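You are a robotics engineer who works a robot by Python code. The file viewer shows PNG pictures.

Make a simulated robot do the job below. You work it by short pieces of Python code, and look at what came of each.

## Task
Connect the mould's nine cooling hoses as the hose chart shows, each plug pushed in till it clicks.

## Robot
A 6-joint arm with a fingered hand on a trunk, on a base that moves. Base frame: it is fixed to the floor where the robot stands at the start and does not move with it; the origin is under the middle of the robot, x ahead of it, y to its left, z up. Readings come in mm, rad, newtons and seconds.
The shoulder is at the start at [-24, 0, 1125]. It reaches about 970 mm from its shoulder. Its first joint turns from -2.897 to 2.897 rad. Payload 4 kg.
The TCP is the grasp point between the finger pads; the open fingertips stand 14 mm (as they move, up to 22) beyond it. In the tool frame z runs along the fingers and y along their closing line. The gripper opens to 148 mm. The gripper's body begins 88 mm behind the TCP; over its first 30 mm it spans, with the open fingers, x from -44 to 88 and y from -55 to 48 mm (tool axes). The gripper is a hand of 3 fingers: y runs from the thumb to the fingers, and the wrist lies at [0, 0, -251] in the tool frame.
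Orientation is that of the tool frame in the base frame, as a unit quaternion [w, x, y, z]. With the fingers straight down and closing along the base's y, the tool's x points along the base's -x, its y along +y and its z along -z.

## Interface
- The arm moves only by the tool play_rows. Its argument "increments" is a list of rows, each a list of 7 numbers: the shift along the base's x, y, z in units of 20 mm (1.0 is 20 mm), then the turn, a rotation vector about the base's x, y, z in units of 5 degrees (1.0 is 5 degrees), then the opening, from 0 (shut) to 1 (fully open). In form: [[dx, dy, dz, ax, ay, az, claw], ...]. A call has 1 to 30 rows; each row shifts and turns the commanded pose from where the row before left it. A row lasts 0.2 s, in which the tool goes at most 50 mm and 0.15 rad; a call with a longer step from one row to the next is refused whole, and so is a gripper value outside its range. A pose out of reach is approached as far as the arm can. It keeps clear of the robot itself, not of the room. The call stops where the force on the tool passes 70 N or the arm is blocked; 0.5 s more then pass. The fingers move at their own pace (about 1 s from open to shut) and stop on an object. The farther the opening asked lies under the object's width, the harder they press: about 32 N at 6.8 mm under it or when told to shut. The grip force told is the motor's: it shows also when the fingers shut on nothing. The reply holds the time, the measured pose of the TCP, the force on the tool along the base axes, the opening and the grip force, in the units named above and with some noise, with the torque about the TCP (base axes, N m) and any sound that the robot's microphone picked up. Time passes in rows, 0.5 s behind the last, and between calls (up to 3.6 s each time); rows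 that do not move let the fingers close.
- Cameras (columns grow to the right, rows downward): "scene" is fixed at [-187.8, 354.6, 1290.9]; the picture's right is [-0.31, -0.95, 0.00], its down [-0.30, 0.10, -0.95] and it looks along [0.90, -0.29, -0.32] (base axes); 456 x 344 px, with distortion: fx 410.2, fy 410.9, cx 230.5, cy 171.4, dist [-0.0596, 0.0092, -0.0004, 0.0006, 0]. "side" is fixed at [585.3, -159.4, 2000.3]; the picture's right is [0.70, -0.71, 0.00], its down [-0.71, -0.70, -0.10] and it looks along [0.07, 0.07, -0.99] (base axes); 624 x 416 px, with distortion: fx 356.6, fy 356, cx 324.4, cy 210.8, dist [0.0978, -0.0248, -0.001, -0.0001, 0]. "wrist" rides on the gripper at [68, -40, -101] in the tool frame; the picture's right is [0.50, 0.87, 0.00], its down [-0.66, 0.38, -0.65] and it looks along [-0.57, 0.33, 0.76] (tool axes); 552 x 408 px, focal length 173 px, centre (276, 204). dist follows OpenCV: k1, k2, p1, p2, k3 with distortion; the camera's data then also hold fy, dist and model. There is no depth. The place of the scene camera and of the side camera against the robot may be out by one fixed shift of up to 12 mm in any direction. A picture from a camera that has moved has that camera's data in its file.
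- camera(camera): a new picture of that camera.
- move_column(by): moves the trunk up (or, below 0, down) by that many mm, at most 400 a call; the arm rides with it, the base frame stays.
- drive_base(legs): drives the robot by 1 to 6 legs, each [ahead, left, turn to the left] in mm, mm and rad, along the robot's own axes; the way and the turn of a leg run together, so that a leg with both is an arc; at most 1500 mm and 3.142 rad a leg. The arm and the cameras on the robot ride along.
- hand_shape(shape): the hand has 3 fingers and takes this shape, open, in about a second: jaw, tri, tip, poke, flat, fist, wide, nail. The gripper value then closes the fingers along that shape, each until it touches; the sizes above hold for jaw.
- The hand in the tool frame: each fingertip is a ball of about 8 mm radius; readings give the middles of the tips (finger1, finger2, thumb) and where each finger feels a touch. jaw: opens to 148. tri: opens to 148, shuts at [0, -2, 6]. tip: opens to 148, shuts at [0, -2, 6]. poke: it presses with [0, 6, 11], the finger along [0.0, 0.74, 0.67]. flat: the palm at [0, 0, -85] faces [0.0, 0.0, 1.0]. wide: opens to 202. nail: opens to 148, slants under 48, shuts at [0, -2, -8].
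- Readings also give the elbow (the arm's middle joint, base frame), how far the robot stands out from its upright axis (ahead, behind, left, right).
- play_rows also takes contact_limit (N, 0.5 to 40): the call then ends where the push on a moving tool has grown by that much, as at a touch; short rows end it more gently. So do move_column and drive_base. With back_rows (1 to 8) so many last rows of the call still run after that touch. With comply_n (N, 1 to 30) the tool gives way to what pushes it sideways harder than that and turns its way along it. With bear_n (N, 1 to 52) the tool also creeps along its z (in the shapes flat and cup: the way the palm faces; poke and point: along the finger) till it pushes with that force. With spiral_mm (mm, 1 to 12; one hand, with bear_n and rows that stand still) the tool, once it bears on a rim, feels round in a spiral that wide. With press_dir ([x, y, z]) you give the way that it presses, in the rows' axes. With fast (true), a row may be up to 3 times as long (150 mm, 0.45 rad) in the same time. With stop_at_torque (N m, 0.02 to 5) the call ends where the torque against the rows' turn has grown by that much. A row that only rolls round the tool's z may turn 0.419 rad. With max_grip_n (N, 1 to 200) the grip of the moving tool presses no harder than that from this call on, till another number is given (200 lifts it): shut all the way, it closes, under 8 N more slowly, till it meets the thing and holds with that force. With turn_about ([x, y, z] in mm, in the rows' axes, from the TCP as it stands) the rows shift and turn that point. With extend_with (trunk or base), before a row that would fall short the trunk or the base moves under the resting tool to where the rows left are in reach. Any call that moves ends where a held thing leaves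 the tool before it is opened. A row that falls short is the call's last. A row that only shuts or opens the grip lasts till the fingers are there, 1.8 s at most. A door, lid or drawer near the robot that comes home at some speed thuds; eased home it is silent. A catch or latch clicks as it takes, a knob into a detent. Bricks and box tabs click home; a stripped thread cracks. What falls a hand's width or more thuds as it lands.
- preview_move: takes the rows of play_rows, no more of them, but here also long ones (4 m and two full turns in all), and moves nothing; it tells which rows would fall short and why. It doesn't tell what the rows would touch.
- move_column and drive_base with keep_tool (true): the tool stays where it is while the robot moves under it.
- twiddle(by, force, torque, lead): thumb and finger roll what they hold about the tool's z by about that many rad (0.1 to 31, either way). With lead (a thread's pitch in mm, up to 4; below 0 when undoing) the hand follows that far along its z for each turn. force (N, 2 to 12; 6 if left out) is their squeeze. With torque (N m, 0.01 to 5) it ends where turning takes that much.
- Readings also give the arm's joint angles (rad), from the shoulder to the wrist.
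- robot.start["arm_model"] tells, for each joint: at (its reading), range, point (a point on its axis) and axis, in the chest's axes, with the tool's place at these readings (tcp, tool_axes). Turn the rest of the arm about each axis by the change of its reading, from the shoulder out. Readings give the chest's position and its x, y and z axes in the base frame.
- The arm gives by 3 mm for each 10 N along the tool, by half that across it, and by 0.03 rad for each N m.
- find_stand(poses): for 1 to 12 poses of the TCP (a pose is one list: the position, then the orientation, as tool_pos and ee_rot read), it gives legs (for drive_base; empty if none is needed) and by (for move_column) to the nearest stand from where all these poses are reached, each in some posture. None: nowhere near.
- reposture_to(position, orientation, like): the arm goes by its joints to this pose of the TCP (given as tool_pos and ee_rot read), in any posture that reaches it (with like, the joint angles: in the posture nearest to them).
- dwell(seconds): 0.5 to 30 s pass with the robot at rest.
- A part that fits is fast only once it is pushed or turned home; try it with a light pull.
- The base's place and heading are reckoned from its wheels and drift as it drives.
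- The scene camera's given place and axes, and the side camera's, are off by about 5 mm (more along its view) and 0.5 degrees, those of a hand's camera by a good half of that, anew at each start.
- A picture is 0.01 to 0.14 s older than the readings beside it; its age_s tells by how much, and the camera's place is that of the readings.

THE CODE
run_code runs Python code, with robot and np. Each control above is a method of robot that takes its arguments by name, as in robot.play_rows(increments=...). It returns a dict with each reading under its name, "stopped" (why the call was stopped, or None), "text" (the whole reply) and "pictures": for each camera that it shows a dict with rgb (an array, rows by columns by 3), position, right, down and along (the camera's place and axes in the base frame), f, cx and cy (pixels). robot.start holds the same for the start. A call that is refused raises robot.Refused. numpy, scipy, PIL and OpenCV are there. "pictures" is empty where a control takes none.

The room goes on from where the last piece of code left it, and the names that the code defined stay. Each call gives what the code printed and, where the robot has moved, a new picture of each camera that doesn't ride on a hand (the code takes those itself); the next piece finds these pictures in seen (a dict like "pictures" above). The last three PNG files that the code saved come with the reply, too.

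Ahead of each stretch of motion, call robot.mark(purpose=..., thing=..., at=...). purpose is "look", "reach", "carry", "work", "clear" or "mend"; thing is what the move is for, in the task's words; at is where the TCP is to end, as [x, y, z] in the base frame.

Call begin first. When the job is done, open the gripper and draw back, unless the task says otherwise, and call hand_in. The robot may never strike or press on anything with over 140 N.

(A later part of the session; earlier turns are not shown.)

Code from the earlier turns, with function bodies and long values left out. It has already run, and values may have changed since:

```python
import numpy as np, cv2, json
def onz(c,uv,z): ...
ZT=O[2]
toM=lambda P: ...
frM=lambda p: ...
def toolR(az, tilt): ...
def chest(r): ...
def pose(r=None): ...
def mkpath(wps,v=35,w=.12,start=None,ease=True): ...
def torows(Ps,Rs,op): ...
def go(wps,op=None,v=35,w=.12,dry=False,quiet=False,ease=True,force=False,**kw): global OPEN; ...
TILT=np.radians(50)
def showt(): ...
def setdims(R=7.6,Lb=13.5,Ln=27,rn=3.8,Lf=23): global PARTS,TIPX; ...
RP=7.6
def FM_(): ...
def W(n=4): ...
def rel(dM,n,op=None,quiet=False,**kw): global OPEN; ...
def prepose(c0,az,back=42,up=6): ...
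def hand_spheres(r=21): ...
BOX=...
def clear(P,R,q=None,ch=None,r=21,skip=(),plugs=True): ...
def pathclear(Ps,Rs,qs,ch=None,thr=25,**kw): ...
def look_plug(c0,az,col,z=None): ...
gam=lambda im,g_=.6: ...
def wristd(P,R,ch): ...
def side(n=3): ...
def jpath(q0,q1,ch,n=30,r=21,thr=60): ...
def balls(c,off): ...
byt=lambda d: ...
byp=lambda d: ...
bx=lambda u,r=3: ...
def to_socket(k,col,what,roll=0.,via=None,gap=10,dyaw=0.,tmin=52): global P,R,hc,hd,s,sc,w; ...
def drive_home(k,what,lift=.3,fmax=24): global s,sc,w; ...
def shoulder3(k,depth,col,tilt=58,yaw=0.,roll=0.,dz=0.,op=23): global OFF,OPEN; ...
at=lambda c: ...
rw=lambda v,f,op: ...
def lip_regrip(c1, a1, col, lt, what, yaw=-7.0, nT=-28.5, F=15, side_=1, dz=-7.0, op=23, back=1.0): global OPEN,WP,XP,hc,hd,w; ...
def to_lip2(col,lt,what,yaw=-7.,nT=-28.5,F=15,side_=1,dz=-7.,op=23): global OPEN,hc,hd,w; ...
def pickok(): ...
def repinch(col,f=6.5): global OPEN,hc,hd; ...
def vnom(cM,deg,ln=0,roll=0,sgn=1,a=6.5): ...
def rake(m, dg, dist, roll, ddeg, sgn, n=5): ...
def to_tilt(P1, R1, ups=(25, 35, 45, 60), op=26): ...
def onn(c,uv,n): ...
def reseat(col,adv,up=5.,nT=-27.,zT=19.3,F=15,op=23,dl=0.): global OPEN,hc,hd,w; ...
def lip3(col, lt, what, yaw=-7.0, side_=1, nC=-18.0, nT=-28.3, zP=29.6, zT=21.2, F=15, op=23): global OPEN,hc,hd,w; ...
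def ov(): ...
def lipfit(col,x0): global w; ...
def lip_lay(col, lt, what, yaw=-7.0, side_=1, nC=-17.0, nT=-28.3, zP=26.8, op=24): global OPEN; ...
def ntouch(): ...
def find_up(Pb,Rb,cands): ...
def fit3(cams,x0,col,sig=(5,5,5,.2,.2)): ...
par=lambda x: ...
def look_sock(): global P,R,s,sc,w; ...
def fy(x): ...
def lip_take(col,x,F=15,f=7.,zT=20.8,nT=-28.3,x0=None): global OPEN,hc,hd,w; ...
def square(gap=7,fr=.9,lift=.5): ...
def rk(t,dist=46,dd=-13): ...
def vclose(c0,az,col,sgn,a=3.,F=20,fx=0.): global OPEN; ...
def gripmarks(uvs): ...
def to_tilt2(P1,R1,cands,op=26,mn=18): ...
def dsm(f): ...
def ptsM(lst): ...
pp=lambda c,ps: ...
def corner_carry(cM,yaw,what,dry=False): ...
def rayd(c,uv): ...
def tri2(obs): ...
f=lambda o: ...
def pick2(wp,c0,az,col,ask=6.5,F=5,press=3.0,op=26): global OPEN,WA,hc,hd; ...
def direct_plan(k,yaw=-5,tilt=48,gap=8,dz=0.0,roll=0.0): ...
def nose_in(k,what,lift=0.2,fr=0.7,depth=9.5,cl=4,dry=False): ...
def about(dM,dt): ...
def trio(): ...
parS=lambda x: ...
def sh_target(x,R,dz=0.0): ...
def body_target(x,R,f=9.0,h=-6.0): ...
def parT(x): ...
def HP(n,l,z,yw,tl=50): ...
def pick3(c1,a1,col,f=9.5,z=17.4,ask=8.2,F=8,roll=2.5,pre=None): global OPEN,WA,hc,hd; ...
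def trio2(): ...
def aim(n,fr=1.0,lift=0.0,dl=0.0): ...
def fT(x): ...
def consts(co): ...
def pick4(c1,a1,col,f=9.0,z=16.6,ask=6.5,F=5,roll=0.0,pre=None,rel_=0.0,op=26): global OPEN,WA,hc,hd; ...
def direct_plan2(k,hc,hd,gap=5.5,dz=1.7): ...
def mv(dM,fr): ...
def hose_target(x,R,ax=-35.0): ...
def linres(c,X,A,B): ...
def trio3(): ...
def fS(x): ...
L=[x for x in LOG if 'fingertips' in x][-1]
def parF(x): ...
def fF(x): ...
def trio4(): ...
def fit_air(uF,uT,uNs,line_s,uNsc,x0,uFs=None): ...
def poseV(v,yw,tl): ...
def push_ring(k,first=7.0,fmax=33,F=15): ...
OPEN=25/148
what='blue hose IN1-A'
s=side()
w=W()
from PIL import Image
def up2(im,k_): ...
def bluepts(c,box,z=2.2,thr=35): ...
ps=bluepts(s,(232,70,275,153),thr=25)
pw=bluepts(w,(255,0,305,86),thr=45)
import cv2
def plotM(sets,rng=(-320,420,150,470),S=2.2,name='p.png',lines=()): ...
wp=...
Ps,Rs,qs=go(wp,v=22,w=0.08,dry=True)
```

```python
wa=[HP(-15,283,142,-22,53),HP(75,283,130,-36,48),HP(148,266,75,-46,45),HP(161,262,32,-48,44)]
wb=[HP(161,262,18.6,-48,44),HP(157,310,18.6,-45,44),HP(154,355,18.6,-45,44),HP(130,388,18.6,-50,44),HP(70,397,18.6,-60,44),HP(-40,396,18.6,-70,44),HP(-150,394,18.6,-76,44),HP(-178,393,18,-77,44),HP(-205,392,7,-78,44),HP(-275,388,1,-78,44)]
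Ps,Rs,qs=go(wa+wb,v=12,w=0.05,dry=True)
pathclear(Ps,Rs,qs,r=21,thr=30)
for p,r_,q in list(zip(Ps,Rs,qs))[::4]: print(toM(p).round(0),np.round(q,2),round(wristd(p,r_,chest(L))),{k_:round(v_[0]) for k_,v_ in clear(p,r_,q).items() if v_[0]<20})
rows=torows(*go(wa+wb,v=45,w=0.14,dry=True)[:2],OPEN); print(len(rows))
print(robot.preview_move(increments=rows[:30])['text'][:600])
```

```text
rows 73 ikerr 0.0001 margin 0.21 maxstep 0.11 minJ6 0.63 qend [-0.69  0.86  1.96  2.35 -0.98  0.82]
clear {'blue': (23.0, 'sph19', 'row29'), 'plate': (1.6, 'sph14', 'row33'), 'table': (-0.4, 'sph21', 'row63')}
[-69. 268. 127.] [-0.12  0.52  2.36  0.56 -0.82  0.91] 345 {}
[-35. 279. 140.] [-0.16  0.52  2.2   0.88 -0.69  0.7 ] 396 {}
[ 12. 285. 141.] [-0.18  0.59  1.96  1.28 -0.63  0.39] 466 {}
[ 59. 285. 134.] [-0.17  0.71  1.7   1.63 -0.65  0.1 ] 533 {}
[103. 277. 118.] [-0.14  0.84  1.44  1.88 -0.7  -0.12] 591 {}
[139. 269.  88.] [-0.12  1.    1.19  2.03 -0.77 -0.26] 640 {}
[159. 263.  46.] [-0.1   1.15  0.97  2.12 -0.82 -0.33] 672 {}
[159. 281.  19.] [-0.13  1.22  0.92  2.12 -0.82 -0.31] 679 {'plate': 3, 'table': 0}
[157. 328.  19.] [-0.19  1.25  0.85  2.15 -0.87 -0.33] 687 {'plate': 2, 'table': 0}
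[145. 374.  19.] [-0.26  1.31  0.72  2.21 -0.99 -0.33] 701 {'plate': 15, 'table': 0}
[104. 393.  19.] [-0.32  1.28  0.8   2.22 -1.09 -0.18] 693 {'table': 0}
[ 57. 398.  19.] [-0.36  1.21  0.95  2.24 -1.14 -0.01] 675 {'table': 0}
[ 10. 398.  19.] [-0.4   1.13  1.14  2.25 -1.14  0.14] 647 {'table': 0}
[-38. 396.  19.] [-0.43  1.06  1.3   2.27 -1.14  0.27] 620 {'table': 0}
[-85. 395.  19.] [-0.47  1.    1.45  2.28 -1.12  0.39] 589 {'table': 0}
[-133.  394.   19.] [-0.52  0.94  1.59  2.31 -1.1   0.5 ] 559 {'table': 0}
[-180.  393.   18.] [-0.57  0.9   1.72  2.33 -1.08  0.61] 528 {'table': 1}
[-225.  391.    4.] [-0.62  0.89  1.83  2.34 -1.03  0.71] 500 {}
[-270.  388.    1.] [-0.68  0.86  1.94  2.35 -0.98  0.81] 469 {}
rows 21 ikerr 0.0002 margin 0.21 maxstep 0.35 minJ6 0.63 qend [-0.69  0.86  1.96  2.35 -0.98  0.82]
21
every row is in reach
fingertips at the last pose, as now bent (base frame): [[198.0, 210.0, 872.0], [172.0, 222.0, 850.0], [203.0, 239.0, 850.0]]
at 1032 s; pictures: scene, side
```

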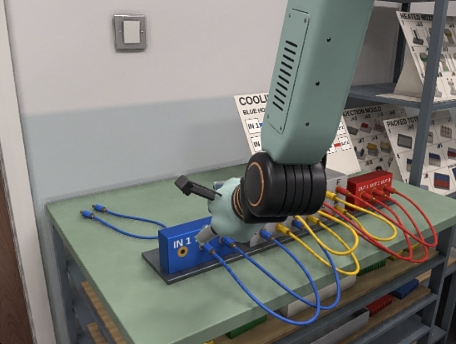

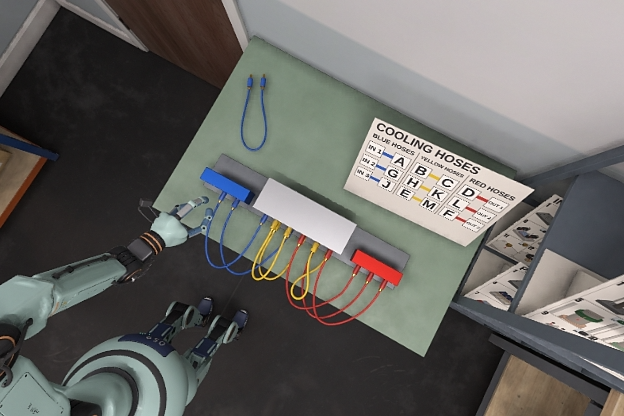

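```python
wa=[HP(-15,283,142,-22,53),HP(75,283,130,-35,47),HP(148,266,75,-45,43),HP(162,263,30,-47,42)]
robot.mark(purpose='reach',thing=what,at=frM(np.array([162,263,18.5])).tolist())
r=go(wa,v=32,w=0.1,quiet=True)
print(r['stopped'],toM(pose()[0]),FM_(),L['joint angles']); showt()
w=W(); s=side()
P,R=pose()
tips=np.array([P+R@np.array(t) for t in L['fingertips']]); print([toM(t).round(1) for t in tips])
pw=bluepts(w,(150,0,400,200),thr=50)
plotM([(ps,(255,0,0)),(pw,(0,0,255)),([toM(t) for t in tips],(0,0,0))],rng=(80,400,200,450),S=3)
Image.fromarray(up2(gam(w['rgb']),2)).save('a_w.png')
```

```text
None [162.72 261.63  31.43] [ 0.46  0.49 -0.9 ] [-0.093, 1.196, 0.0, 0.911, 2.199, -0.82, -0.403]
tips(f,s,h) [[18.3, 0.8, 12.5], [-1.5, 17.9, -12.1], [-1.5, -18.2, -11.6]] touch []
[array([175.7, 246.5,  41.3]), array([147.4, 251.8,  19.8]), array([173.9, 276.3,  20.1])]
at 1034 s; pictures: scene, side, p.png, a_w.png
```

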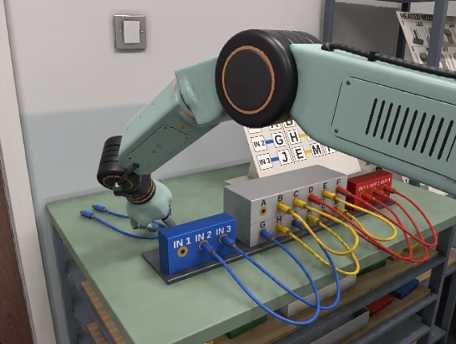

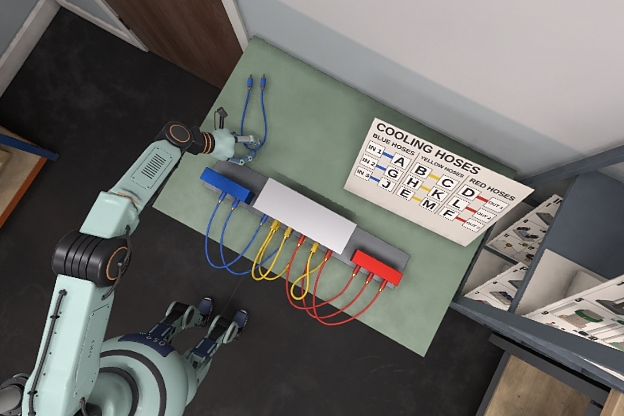

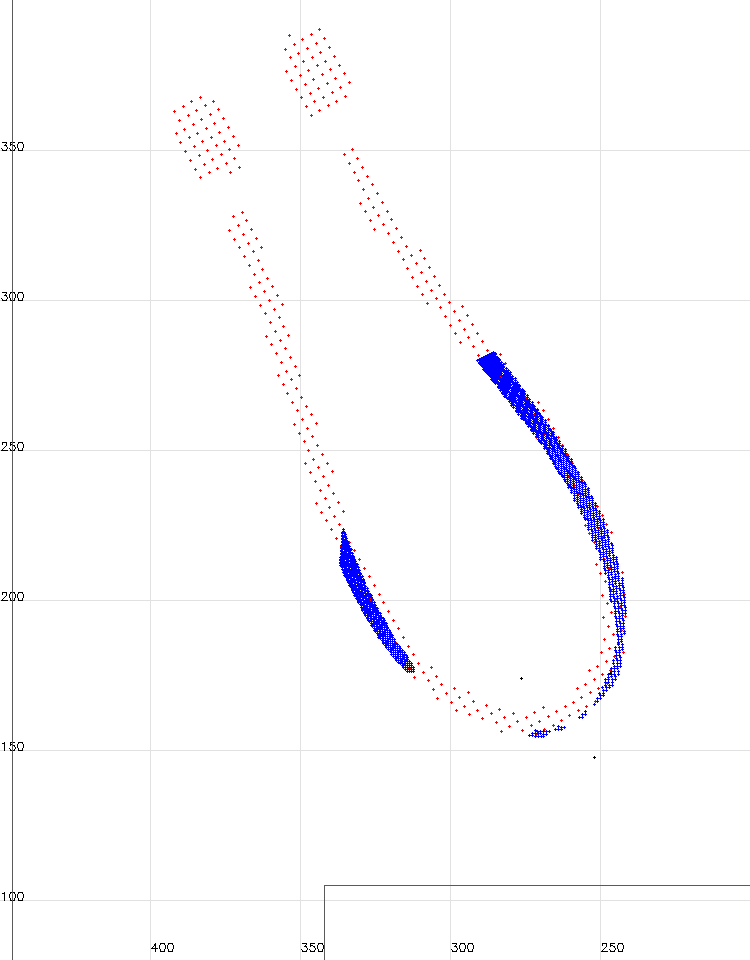

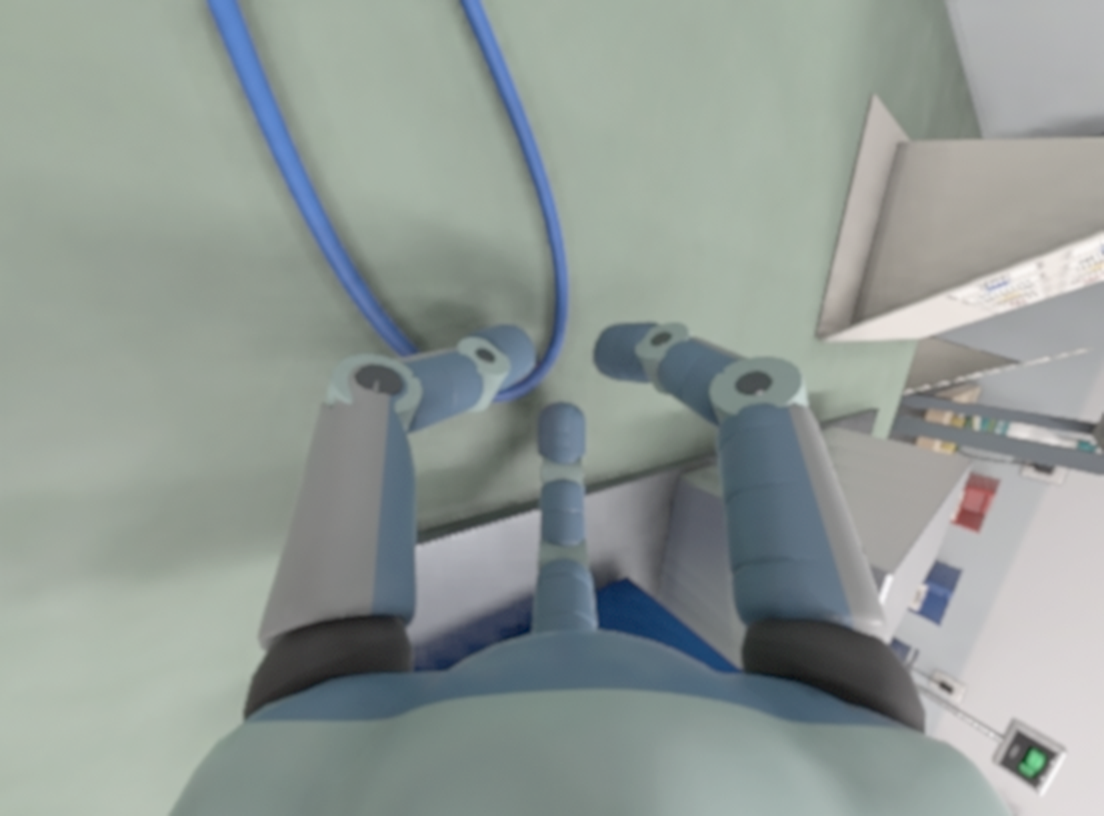

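```python
r=rel([0,0,-15.5],5,quiet=True,contact_limit=3)
print(r['stopped'],toM(pose()[0]),FM_()); showt()
w=W()
Image.fromarray(up2(gam(w['rgb'])[100:300,130:400],4)).save('a_w.png')
```

```text
stopped in row 5: the force on the tool changed by as much as was asked; the commanded pose now lies on the row's line, as far along as the tool got [161.49 263.78  20.63] [-1.42 -0.19  0.6 ]
tips(f,s,h) [[18.3, 0.8, 12.5], [-1.5, 17.9, -12.1], [-2.8, -18.1, -11.8]] touch [None, None, [1.3, -16.2, -22.2]]
at 1036 s; pictures: scene, side, a_w.png
```

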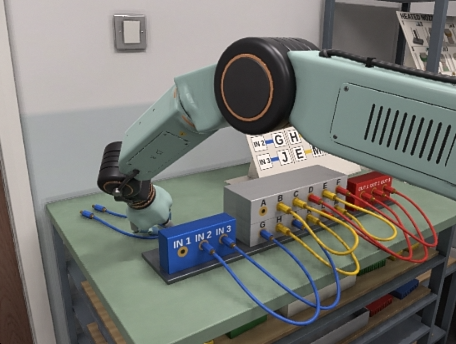

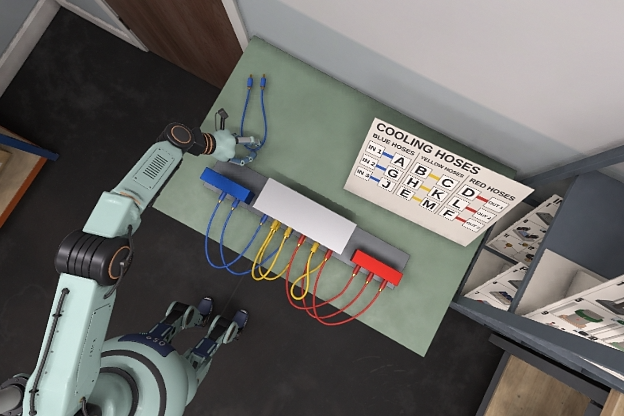

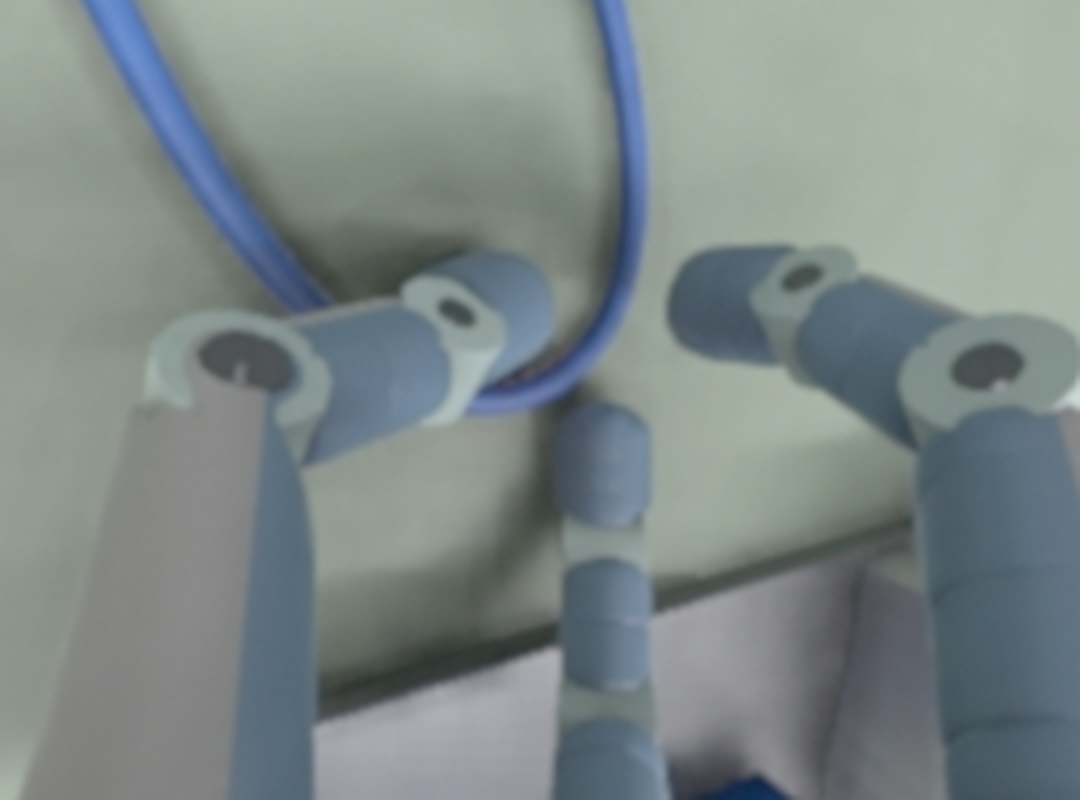

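```python
zt=20.7
wb=[HP(158,310,zt,-44,42),HP(155,355,zt,-44,42),HP(131,388,zt,-50,42),HP(70,397,zt,-60,42)]
Ps,Rs,qs=go(wb,v=13,w=0.05,dry=True); pathclear(Ps,Rs,qs,r=21,thr=30); print(max(wristd(p,r_,chest(L)) for p,r_ in zip(Ps,Rs)))
robot.mark(purpose='carry',thing=what,at=frM(np.array([-275,388,2.])).tolist())
r=go(wb,v=13,w=0.05,quiet=True)
print(r['stopped'],toM(pose()[0]),FM_(),L['joint angles']); showt()
w=W(); s=side()
Image.fromarray(up2(gam(w['rgb']),2)).save('a_w.png')
Image.fromarray(up2(gam(s['rgb'])[30:260,120:330],4.5)).save('a_side.png')
```

```text
rows 17 ikerr 0.0002 margin 0.59 maxstep 0.05 minJ6 0.82 qend [-0.34  1.22  0.91  2.27 -1.12 -0.08]
clear {'blue': (25.1, 'sph19', 'row4'), 'plate': (4.8, 'sph14', 'row7'), 'table': (2.1, 'sph21', 'row0')}
702.3570544180326
None [ 70.53 393.76  20.43] [-0.25  1.23  0.2 ] [-0.339, 1.213, 0.0, 0.915, 2.269, -1.114, -0.08]
tips(f,s,h) [[10.7, -0.6, 8.6], [-1.7, 10.4, -7.2], [-1.2, -13.3, -9.3]] touch []
at 1040 s; pictures: scene, side, a_w.png, a_side.png
```

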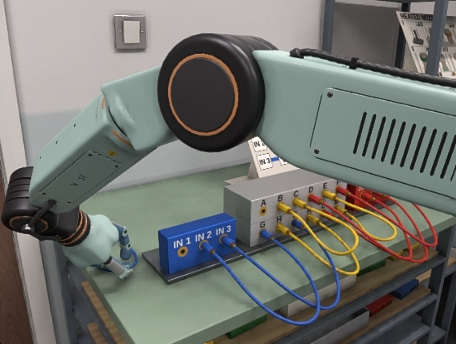

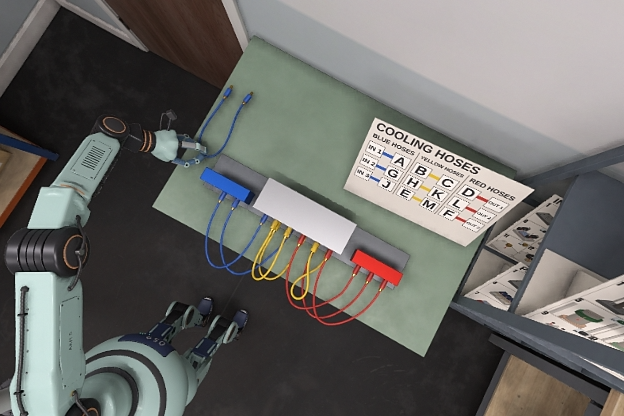

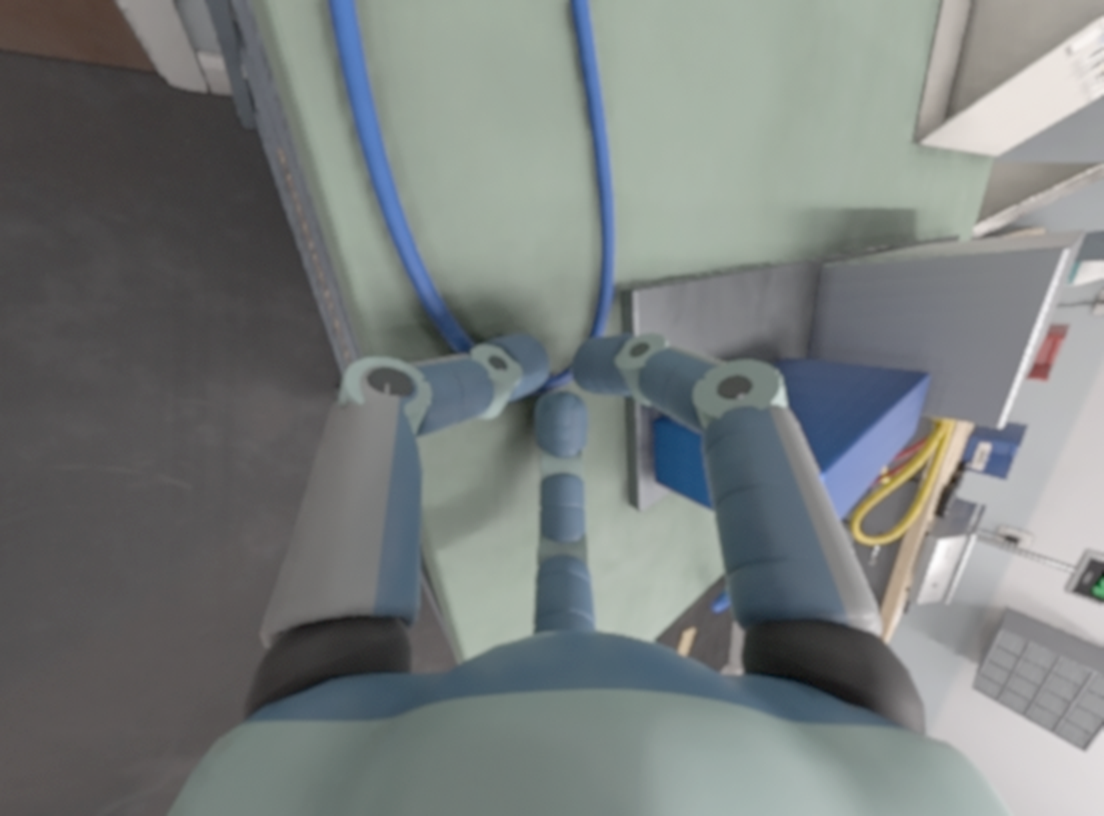

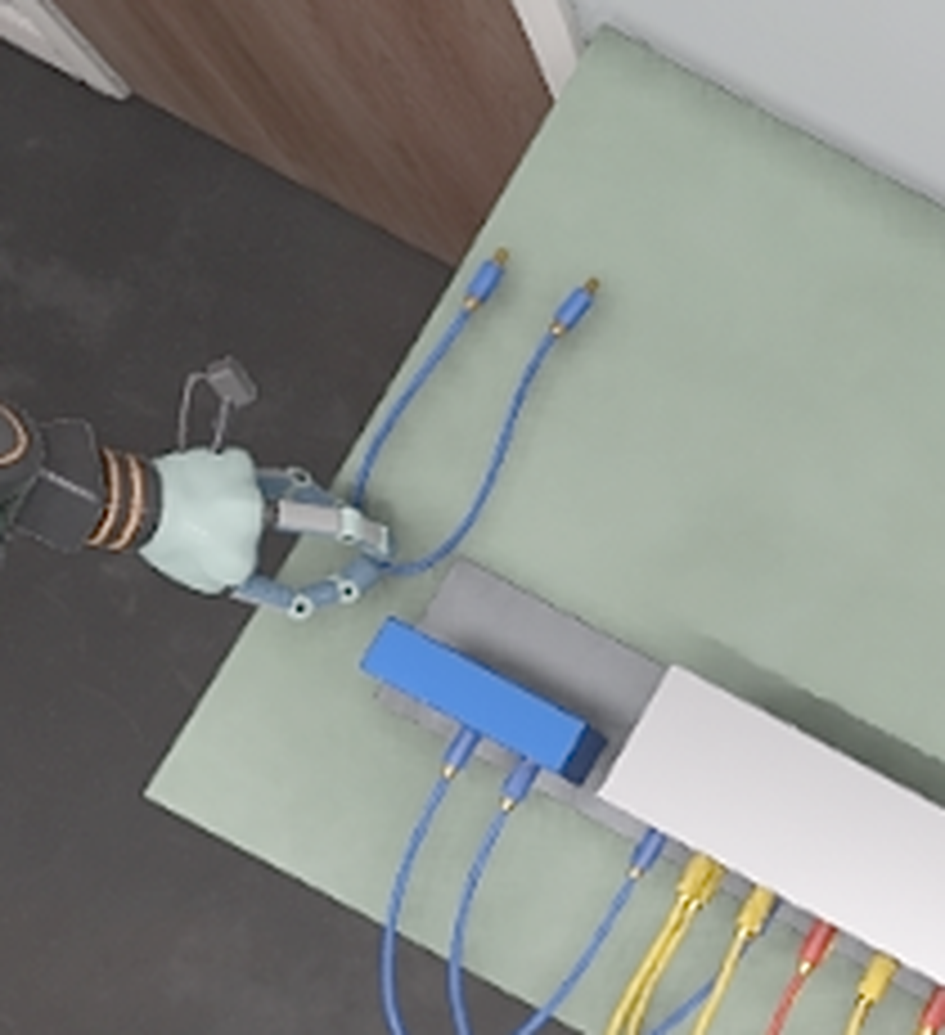

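```python
print(OPEN*148,L['grip_width'],L['gripper_force']); print(L['text'][:900])
ps2=bluepts(s,(195,80,260,162),thr=25,z=4)
for uv in [(228,92.4),(247.6,98.6)]: print(toM(onz(s,uv,ZT+7.5)).round(1))
edge=[toM(onz(s,(120+u/4.5-0.5+0.11,30+v/4.5-0.5+0.11),ZT)) for u,v in [(604,27),(553,100),(455,268),(147,793)]]; print(np.round(edge,1))
pw=bluepts(w,(150,0,330,200),thr=50)
P,R=pose(); tips=np.array([P+R@np.array(t) for t in L['fingertips']]); print([toM(t).round(1) for t in tips])
plotM([(ps2,(255,0,0)),(pw,(0,0,255)),([toM(t) for t in tips],(0,0,0))],rng=(0,360,280,470),S=3)
```

```text
25.0 22.6 0.0
time: 1039.9
tool_pos: [517.5, 334.8, 881.1]
ee_rot: [0.213, 0.927, -0.104, 0.29]
wrist_force: [-0.6, 1.1, 0.2]
moment: [-0.01, 0.02, -0.02]
grip_width: 22.6
gripper_force: 0.0
shape: jaw
fingertips: [[12.0, 6.2, 2.7], [-10.9, 5.7, 3.3], [-0.2, -15.5, 5.1]]
joint angles: [-0.339, 1.213, 0.0, 0.915, 2.269, -1.114, -0.08]
elbow: [186.4, 229.1, 1236.7]
joints allow a turn about the tool's z of: [2.967, -2.793]
trunk travel left (down, up): [-315.0, 2.0]
robot x, y, heading: [-70.3, -29.2, 0.457]
stands out: [762.0, 260.0, 350.0, 260.0]
chest position: [-102.5, -44.1, 1169.3]
chest axes: [[0.8959, 0.4386, -0.0712], [-0.4397, 0.8981, 0.0], [0.064, 0.0313, 0.9975]]
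stops so far: 1
[287.4 422.2   7.5]
[300.6 357.1   7.5]
[[ 497.5  445.4   -0. ]
 [ 431.5  451.2   -0. ]
 [ 287.2  451.4   -0. ]
 [-148.7  445.7    0. ]]
[array([ 77. , 383.9,  27.5]), array([ 60.2, 390.8,  13.6]), array([ 80.8, 402.6,  11.4])]
at 1040 s; pictures: p.png
```

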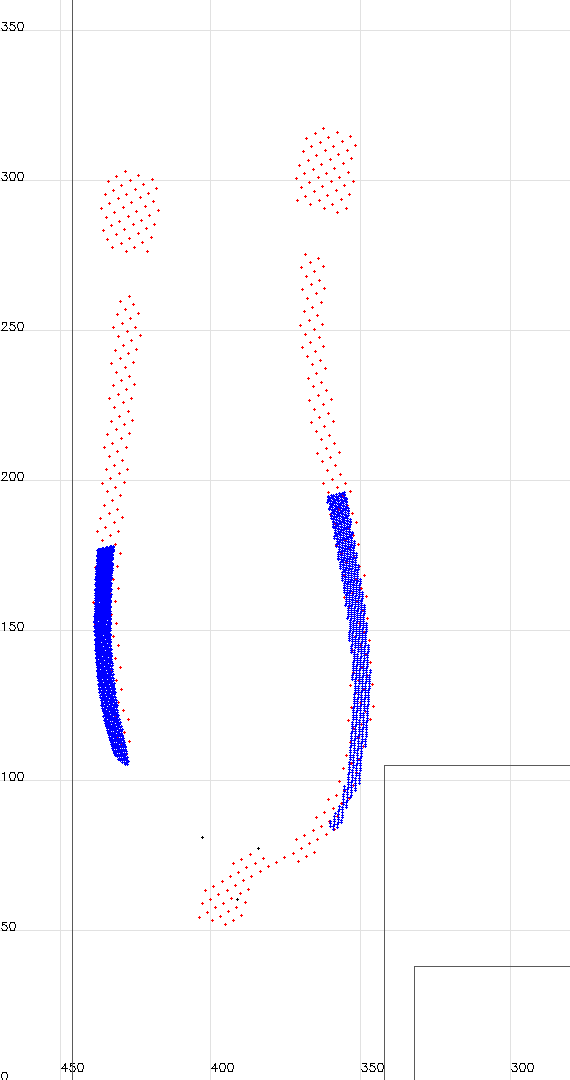

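```python
def lookhose(rng=(-300,360,280,470),box=(150,80,262,260)):
    global s,w
    s=side(); w=W()
    Image.fromarray(up2(gam(s['rgb'])[60:290,100:310],4.5)).save('a_side.png')
    Image.fromarray(up2(gam(w['rgb']),1.6)).save('a_w.png')
    P,R=pose(); tips=np.array([P+R@np.array(t) for t in L['fingertips']]); print('tips',[toM(t).round(1).tolist() for t in tips])
    ps2=bluepts(s,box,thr=25,z=6); ps2=ps2[ps2[:,1]>338]
    plotM([(ps2,(255,0,0)),([toM(t) for t in tips],(0,0,0))],rng=rng,S=2)
r=go([HP(40,391,19.2,-64,42),HP(5,387,19.0,-68,42)],v=11,w=0.05,quiet=True)
print(r['stopped'],toM(pose()[0]),FM_(),L['grip_width']); showt(); lookhose(rng=(-50,330,280,470))
```

```text
None [  4.75 387.94  20.33] [-0.01 -0.73  2.2 ] 24.3
tips(f,s,h) [[17.2, -0.9, 11.8], [-2.0, 17.2, -11.6], [-1.6, -18.3, -11.7]] touch [None, None, [1.9, -16.6, -21.2]]
tips [[12.5, 370.8, 29.6], [-12.5, 385.0, 9.1], [20.6, 397.7, 9.1]]
at 1042 s; pictures: scene, side, a_side.png, a_w.png, p.png
```

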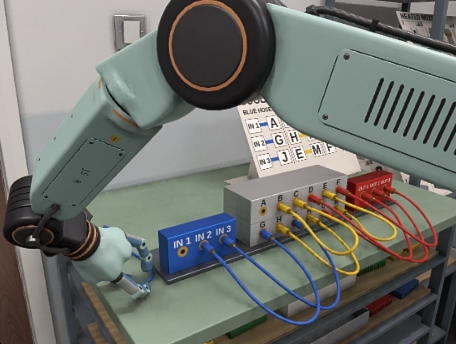

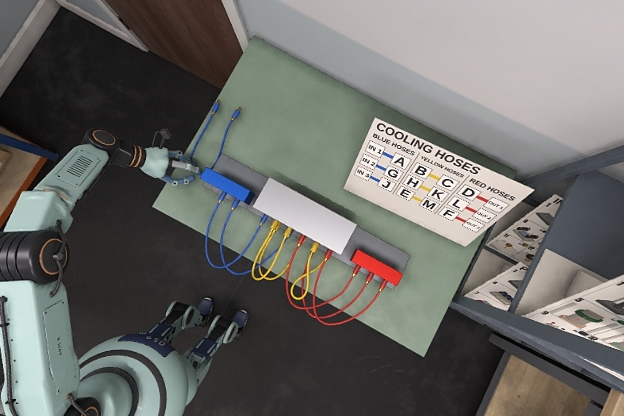

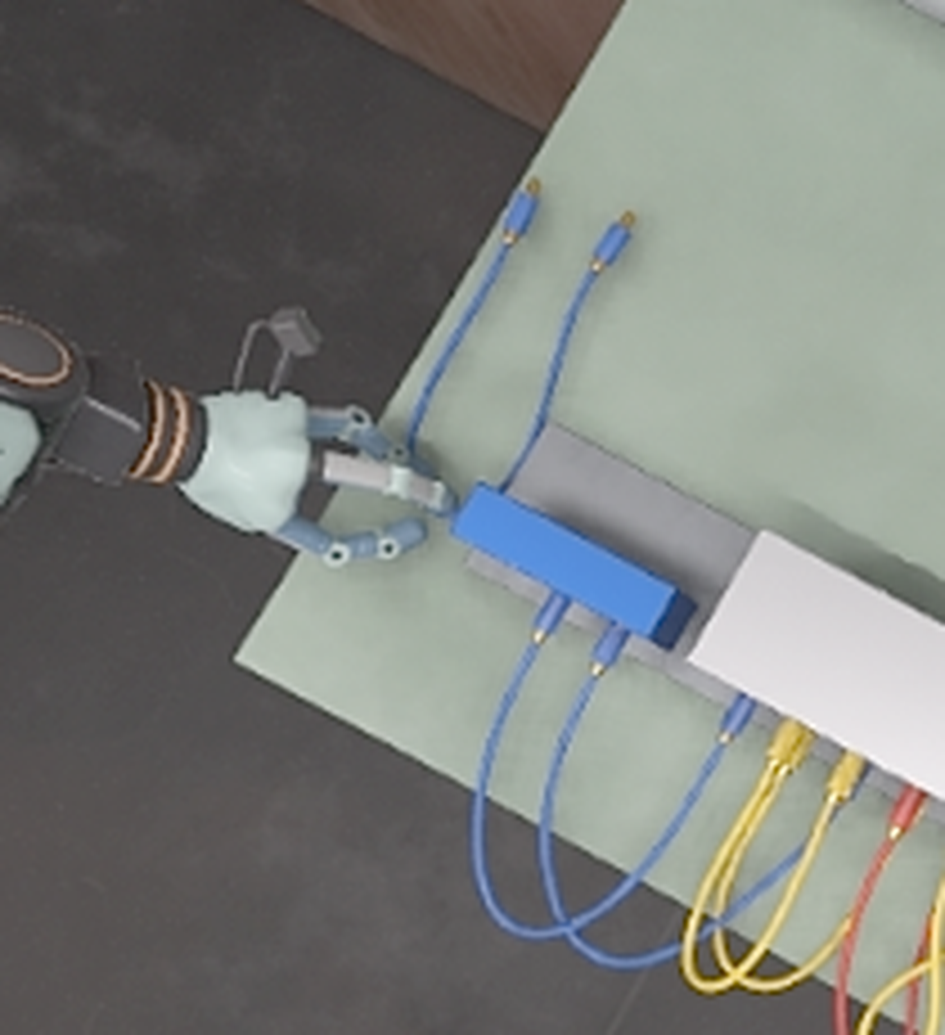

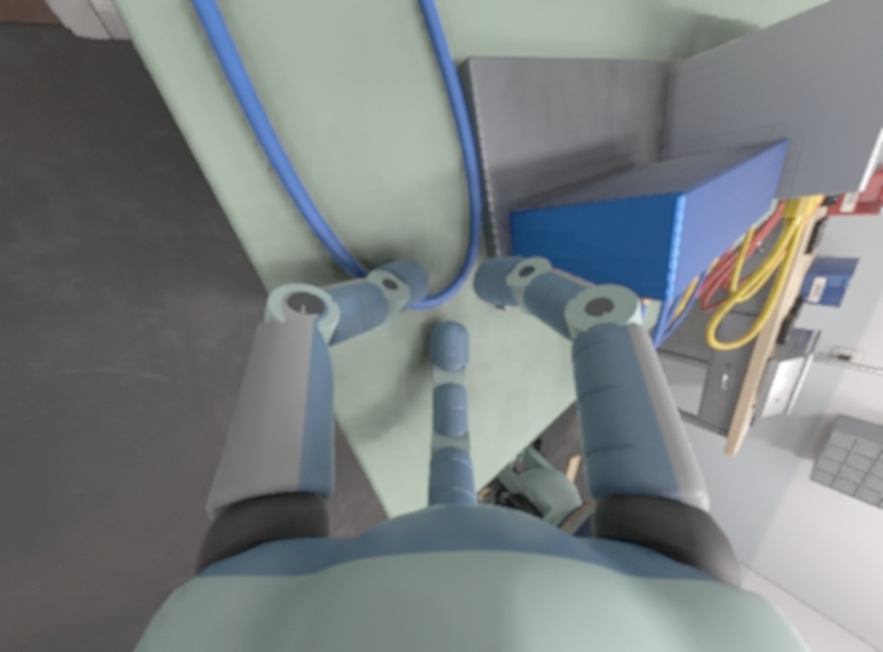

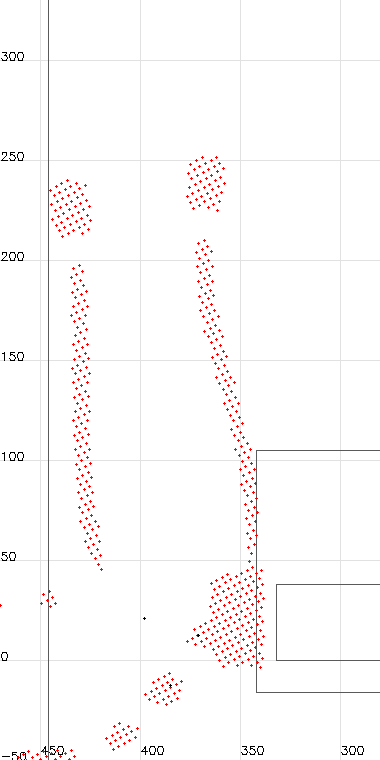

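```python
def bluew(c,box=(60,0,330,215)):
    im=c['rgb'].astype(float); b=im[...,2]-0.5*(im[...,0]+im[...,1]); br=im[...,2]/(im[...,0]+1)
    x0,y0,x1,y1=box; out=[]
    for v in range(y0,y1):
        for u in range(x0,x1):
            if b[v,u]>28 and br[v,u]>1.9 and im[v,u,1]/(im[v,u,2]+1)<0.62: out.append(toM(onz(c,(u,v),ZT+1.5)))
    return np.array(out)
pw=bluew(w)
P,R=pose(); tips=np.array([P+R@np.array(t) for t in L['fingertips']])
ps2=bluepts(s,(150,80,262,260),thr=25,z=6); ps2=ps2[ps2[:,1]>338]
plotM([(ps2,(255,0,0)),(pw,(0,0,255)),([toM(t) for t in tips],(0,0,0))],rng=(-30,270,320,470),S=4)
Image.fromarray(up2(gam(w['rgb'])[120:240,190:340],7)).save('a_w.png')
# table edge from the wrist picture
for uv in [(131/1.6,40/1.6),(262/1.6,285/1.6),(385/1.6,510/1.6)]: print(toM(onz(w,uv,ZT-1)).round(1))
for uv in [(468/1.6,60/1.6),(492/1.6,250/1.6)]: print('plate',toM(onz(w,uv,ZT+6.5)).round(1))
```

```text
[107.5 451.5  -1. ]
[ 39.4 451.6  -1. ]
[-101.2  450.4   -1. ]
plate [101.1 341.4   6.5]
plate [ 19.9 343.9   6.5]
at 1042 s; pictures: p.png, a_w.png
```

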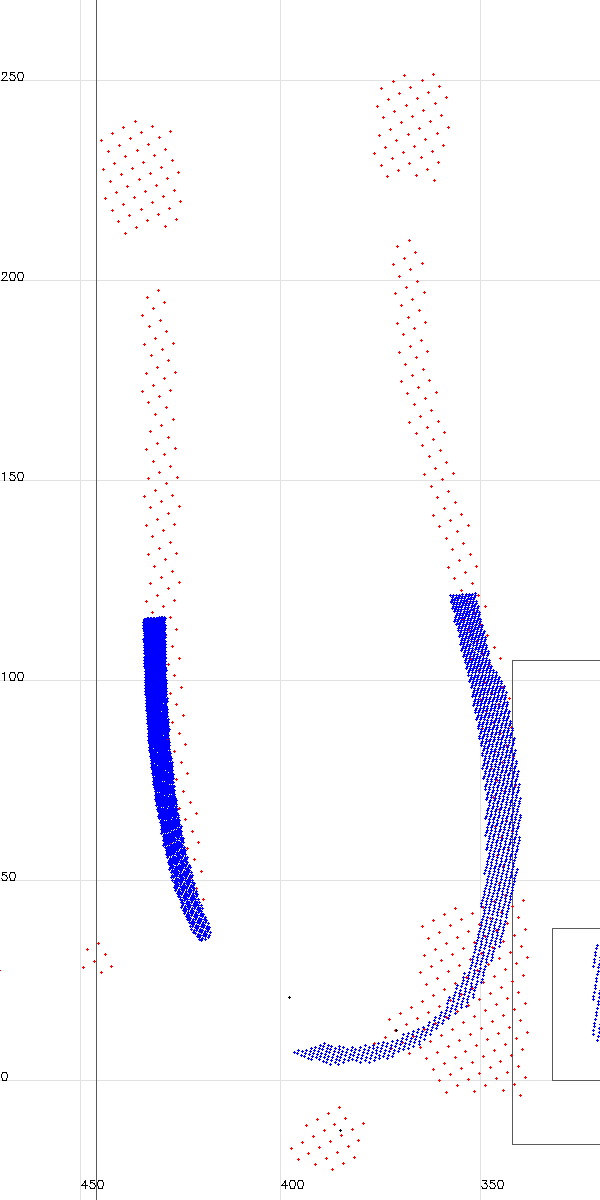

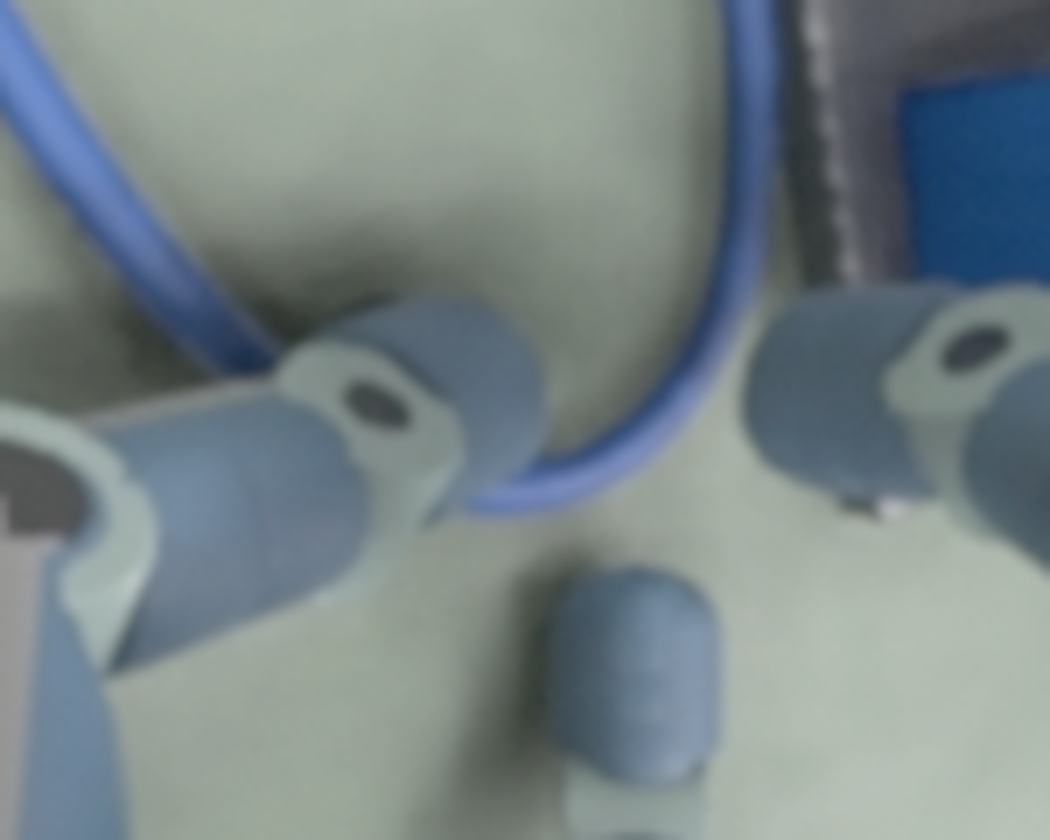

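```python
wp=[HP(8,384,20.4,-73,42),HP(5,378,20.4,-79,42),HP(-10,377,20.3,-80,42),HP(-38,377,20.3,-80,42)]
Ps,Rs,qs=go(wp,v=8,w=0.06,dry=True); pathclear(Ps,Rs,qs,r=21,thr=30)
r=go(wp,v=8,w=0.06,quiet=True)
print(r['stopped'],toM(pose()[0]),FM_(),L['grip_width']); showt()
def lookhose(rng):
    global s,w
    s=side(); w=W()
    Image.fromarray(up2(gam(s['rgb'])[60:290,100:310],4.5)).save('a_side.png')
    Image.fromarray(up2(gam(w['rgb']),1.6)).save('a_w.png')
    P,R=pose(); tips=np.array([P+R@np.array(t) for t in L['fingertips']]); print('tips',[toM(t).round(1).tolist() for t in tips])
    ps2=bluepts(s,(120,80,262,280),thr=25,z=6); ps2=ps2[ps2[:,1]>338]
    plotM([(ps2,(255,0,0)),(bluew(w),(0,0,255)),([toM(t) for t in tips],(0,0,0))],rng=rng,S=3)
lookhose((-70,250,300,470))
```

```text
rows 11 ikerr 0.0001 margin 0.47 maxstep 0.05 minJ6 1.13 qend [-0.38  1.08  1.21  2.38 -1.21  0.28]
clear {'blue': (13.2, 'sph3', 'row5'), 'plate': (19.3, 'sph0', 'row7'), 'table': (1.8, 'sph11', 'row0')}
None [-36.81 378.9   21.23] [1.93 0.14 5.2 ] 24.2
tips(f,s,h) [[17.2, -0.9, 11.8], [-2.0, 17.2, -11.6], [-2.1, -18.1, -12.1]] touch [None, None, [1.8, -16.7, -21.7]]
tips [[-32.6, 360.7, 30.6], [-54.4, 379.4, 10.1], [-19.6, 385.7, 9.5]]
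at 1045 s; pictures: scene, side, a_side.png, a_w.png, p.png
```

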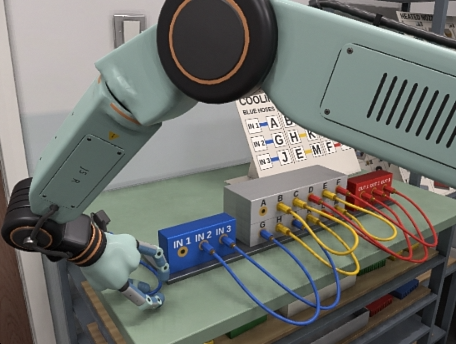

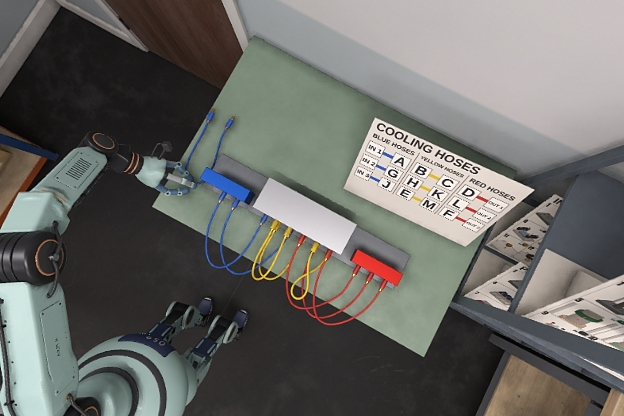

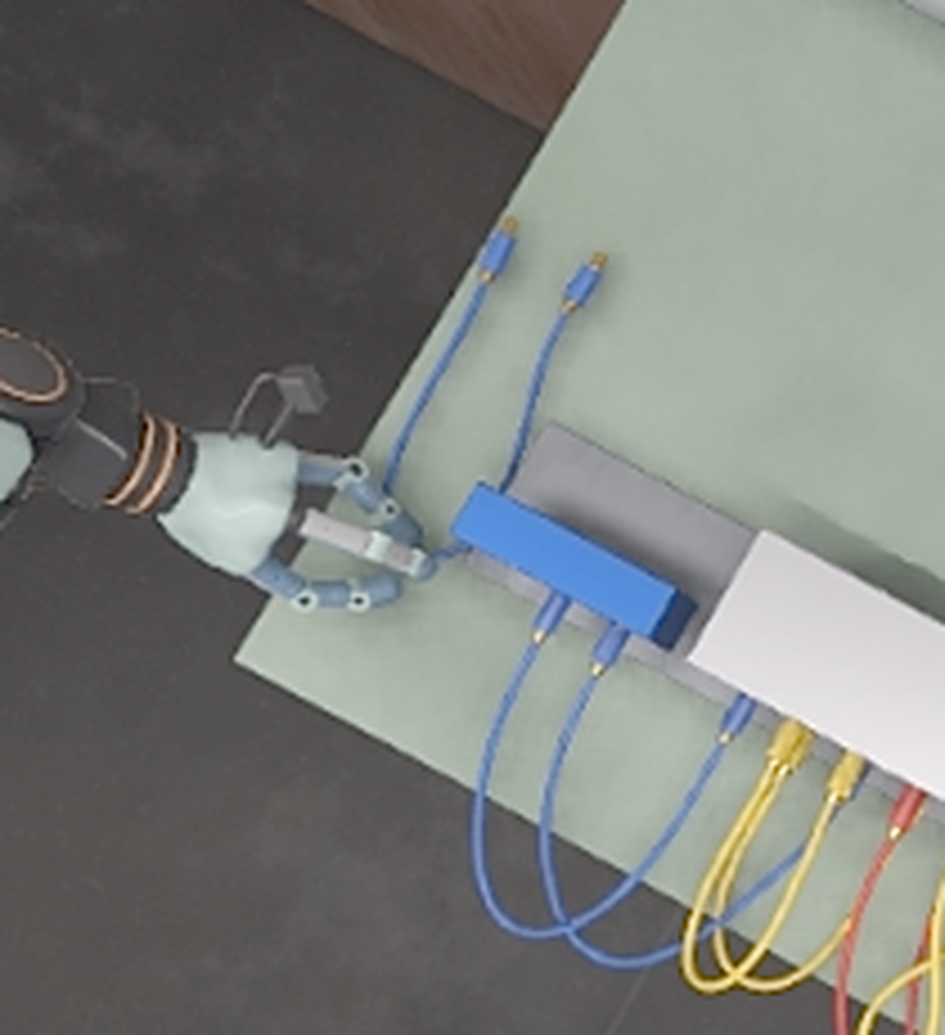

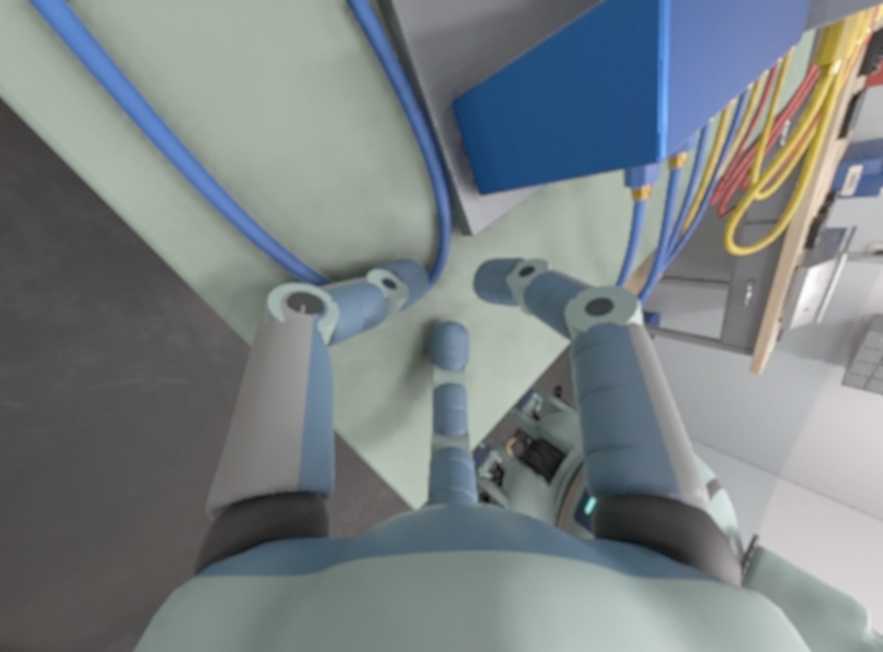

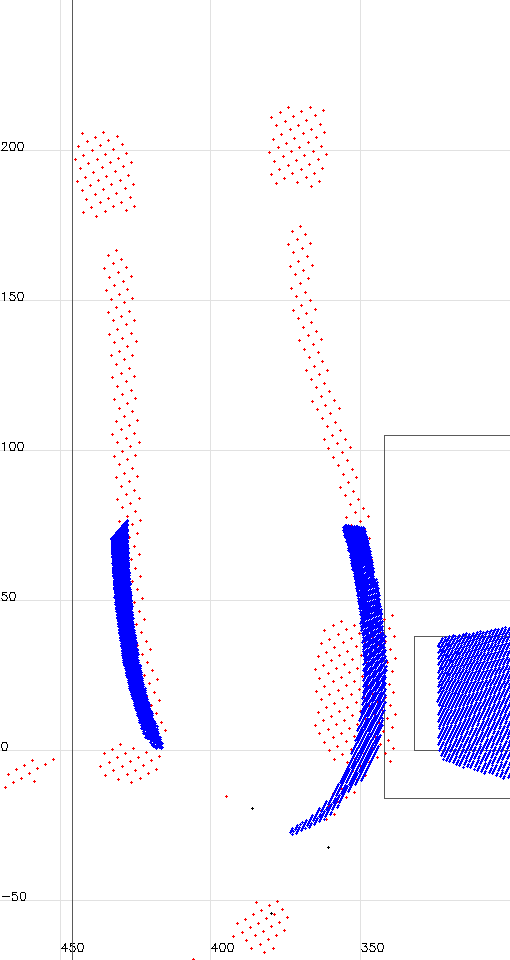

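```python
r=go([HP(-70,378,21.8,-80,42),HP(-97,374,21.8,-80,42)],v=11,w=0.06,quiet=True)
print(r['stopped'],toM(pose()[0]),FM_(),L['grip_width']); showt()
lookhose((-130,190,300,470))
```

```text
None [-98.77 373.59  20.43] [0.21 0.35 1.2 ] 25.3
tips(f,s,h) [[17.2, -0.9, 11.8], [-2.0, 17.2, -11.6], [-2.1, -18.1, -12.1]] touch [None, None, [1.4, -16.1, -21.5]]
tips [[-94.7, 355.3, 29.7], [-116.3, 374.3, 9.3], [-81.5, 380.3, 8.7]]
at 1047 s; pictures: scene, side, a_side.png, a_w.png, p.png
```

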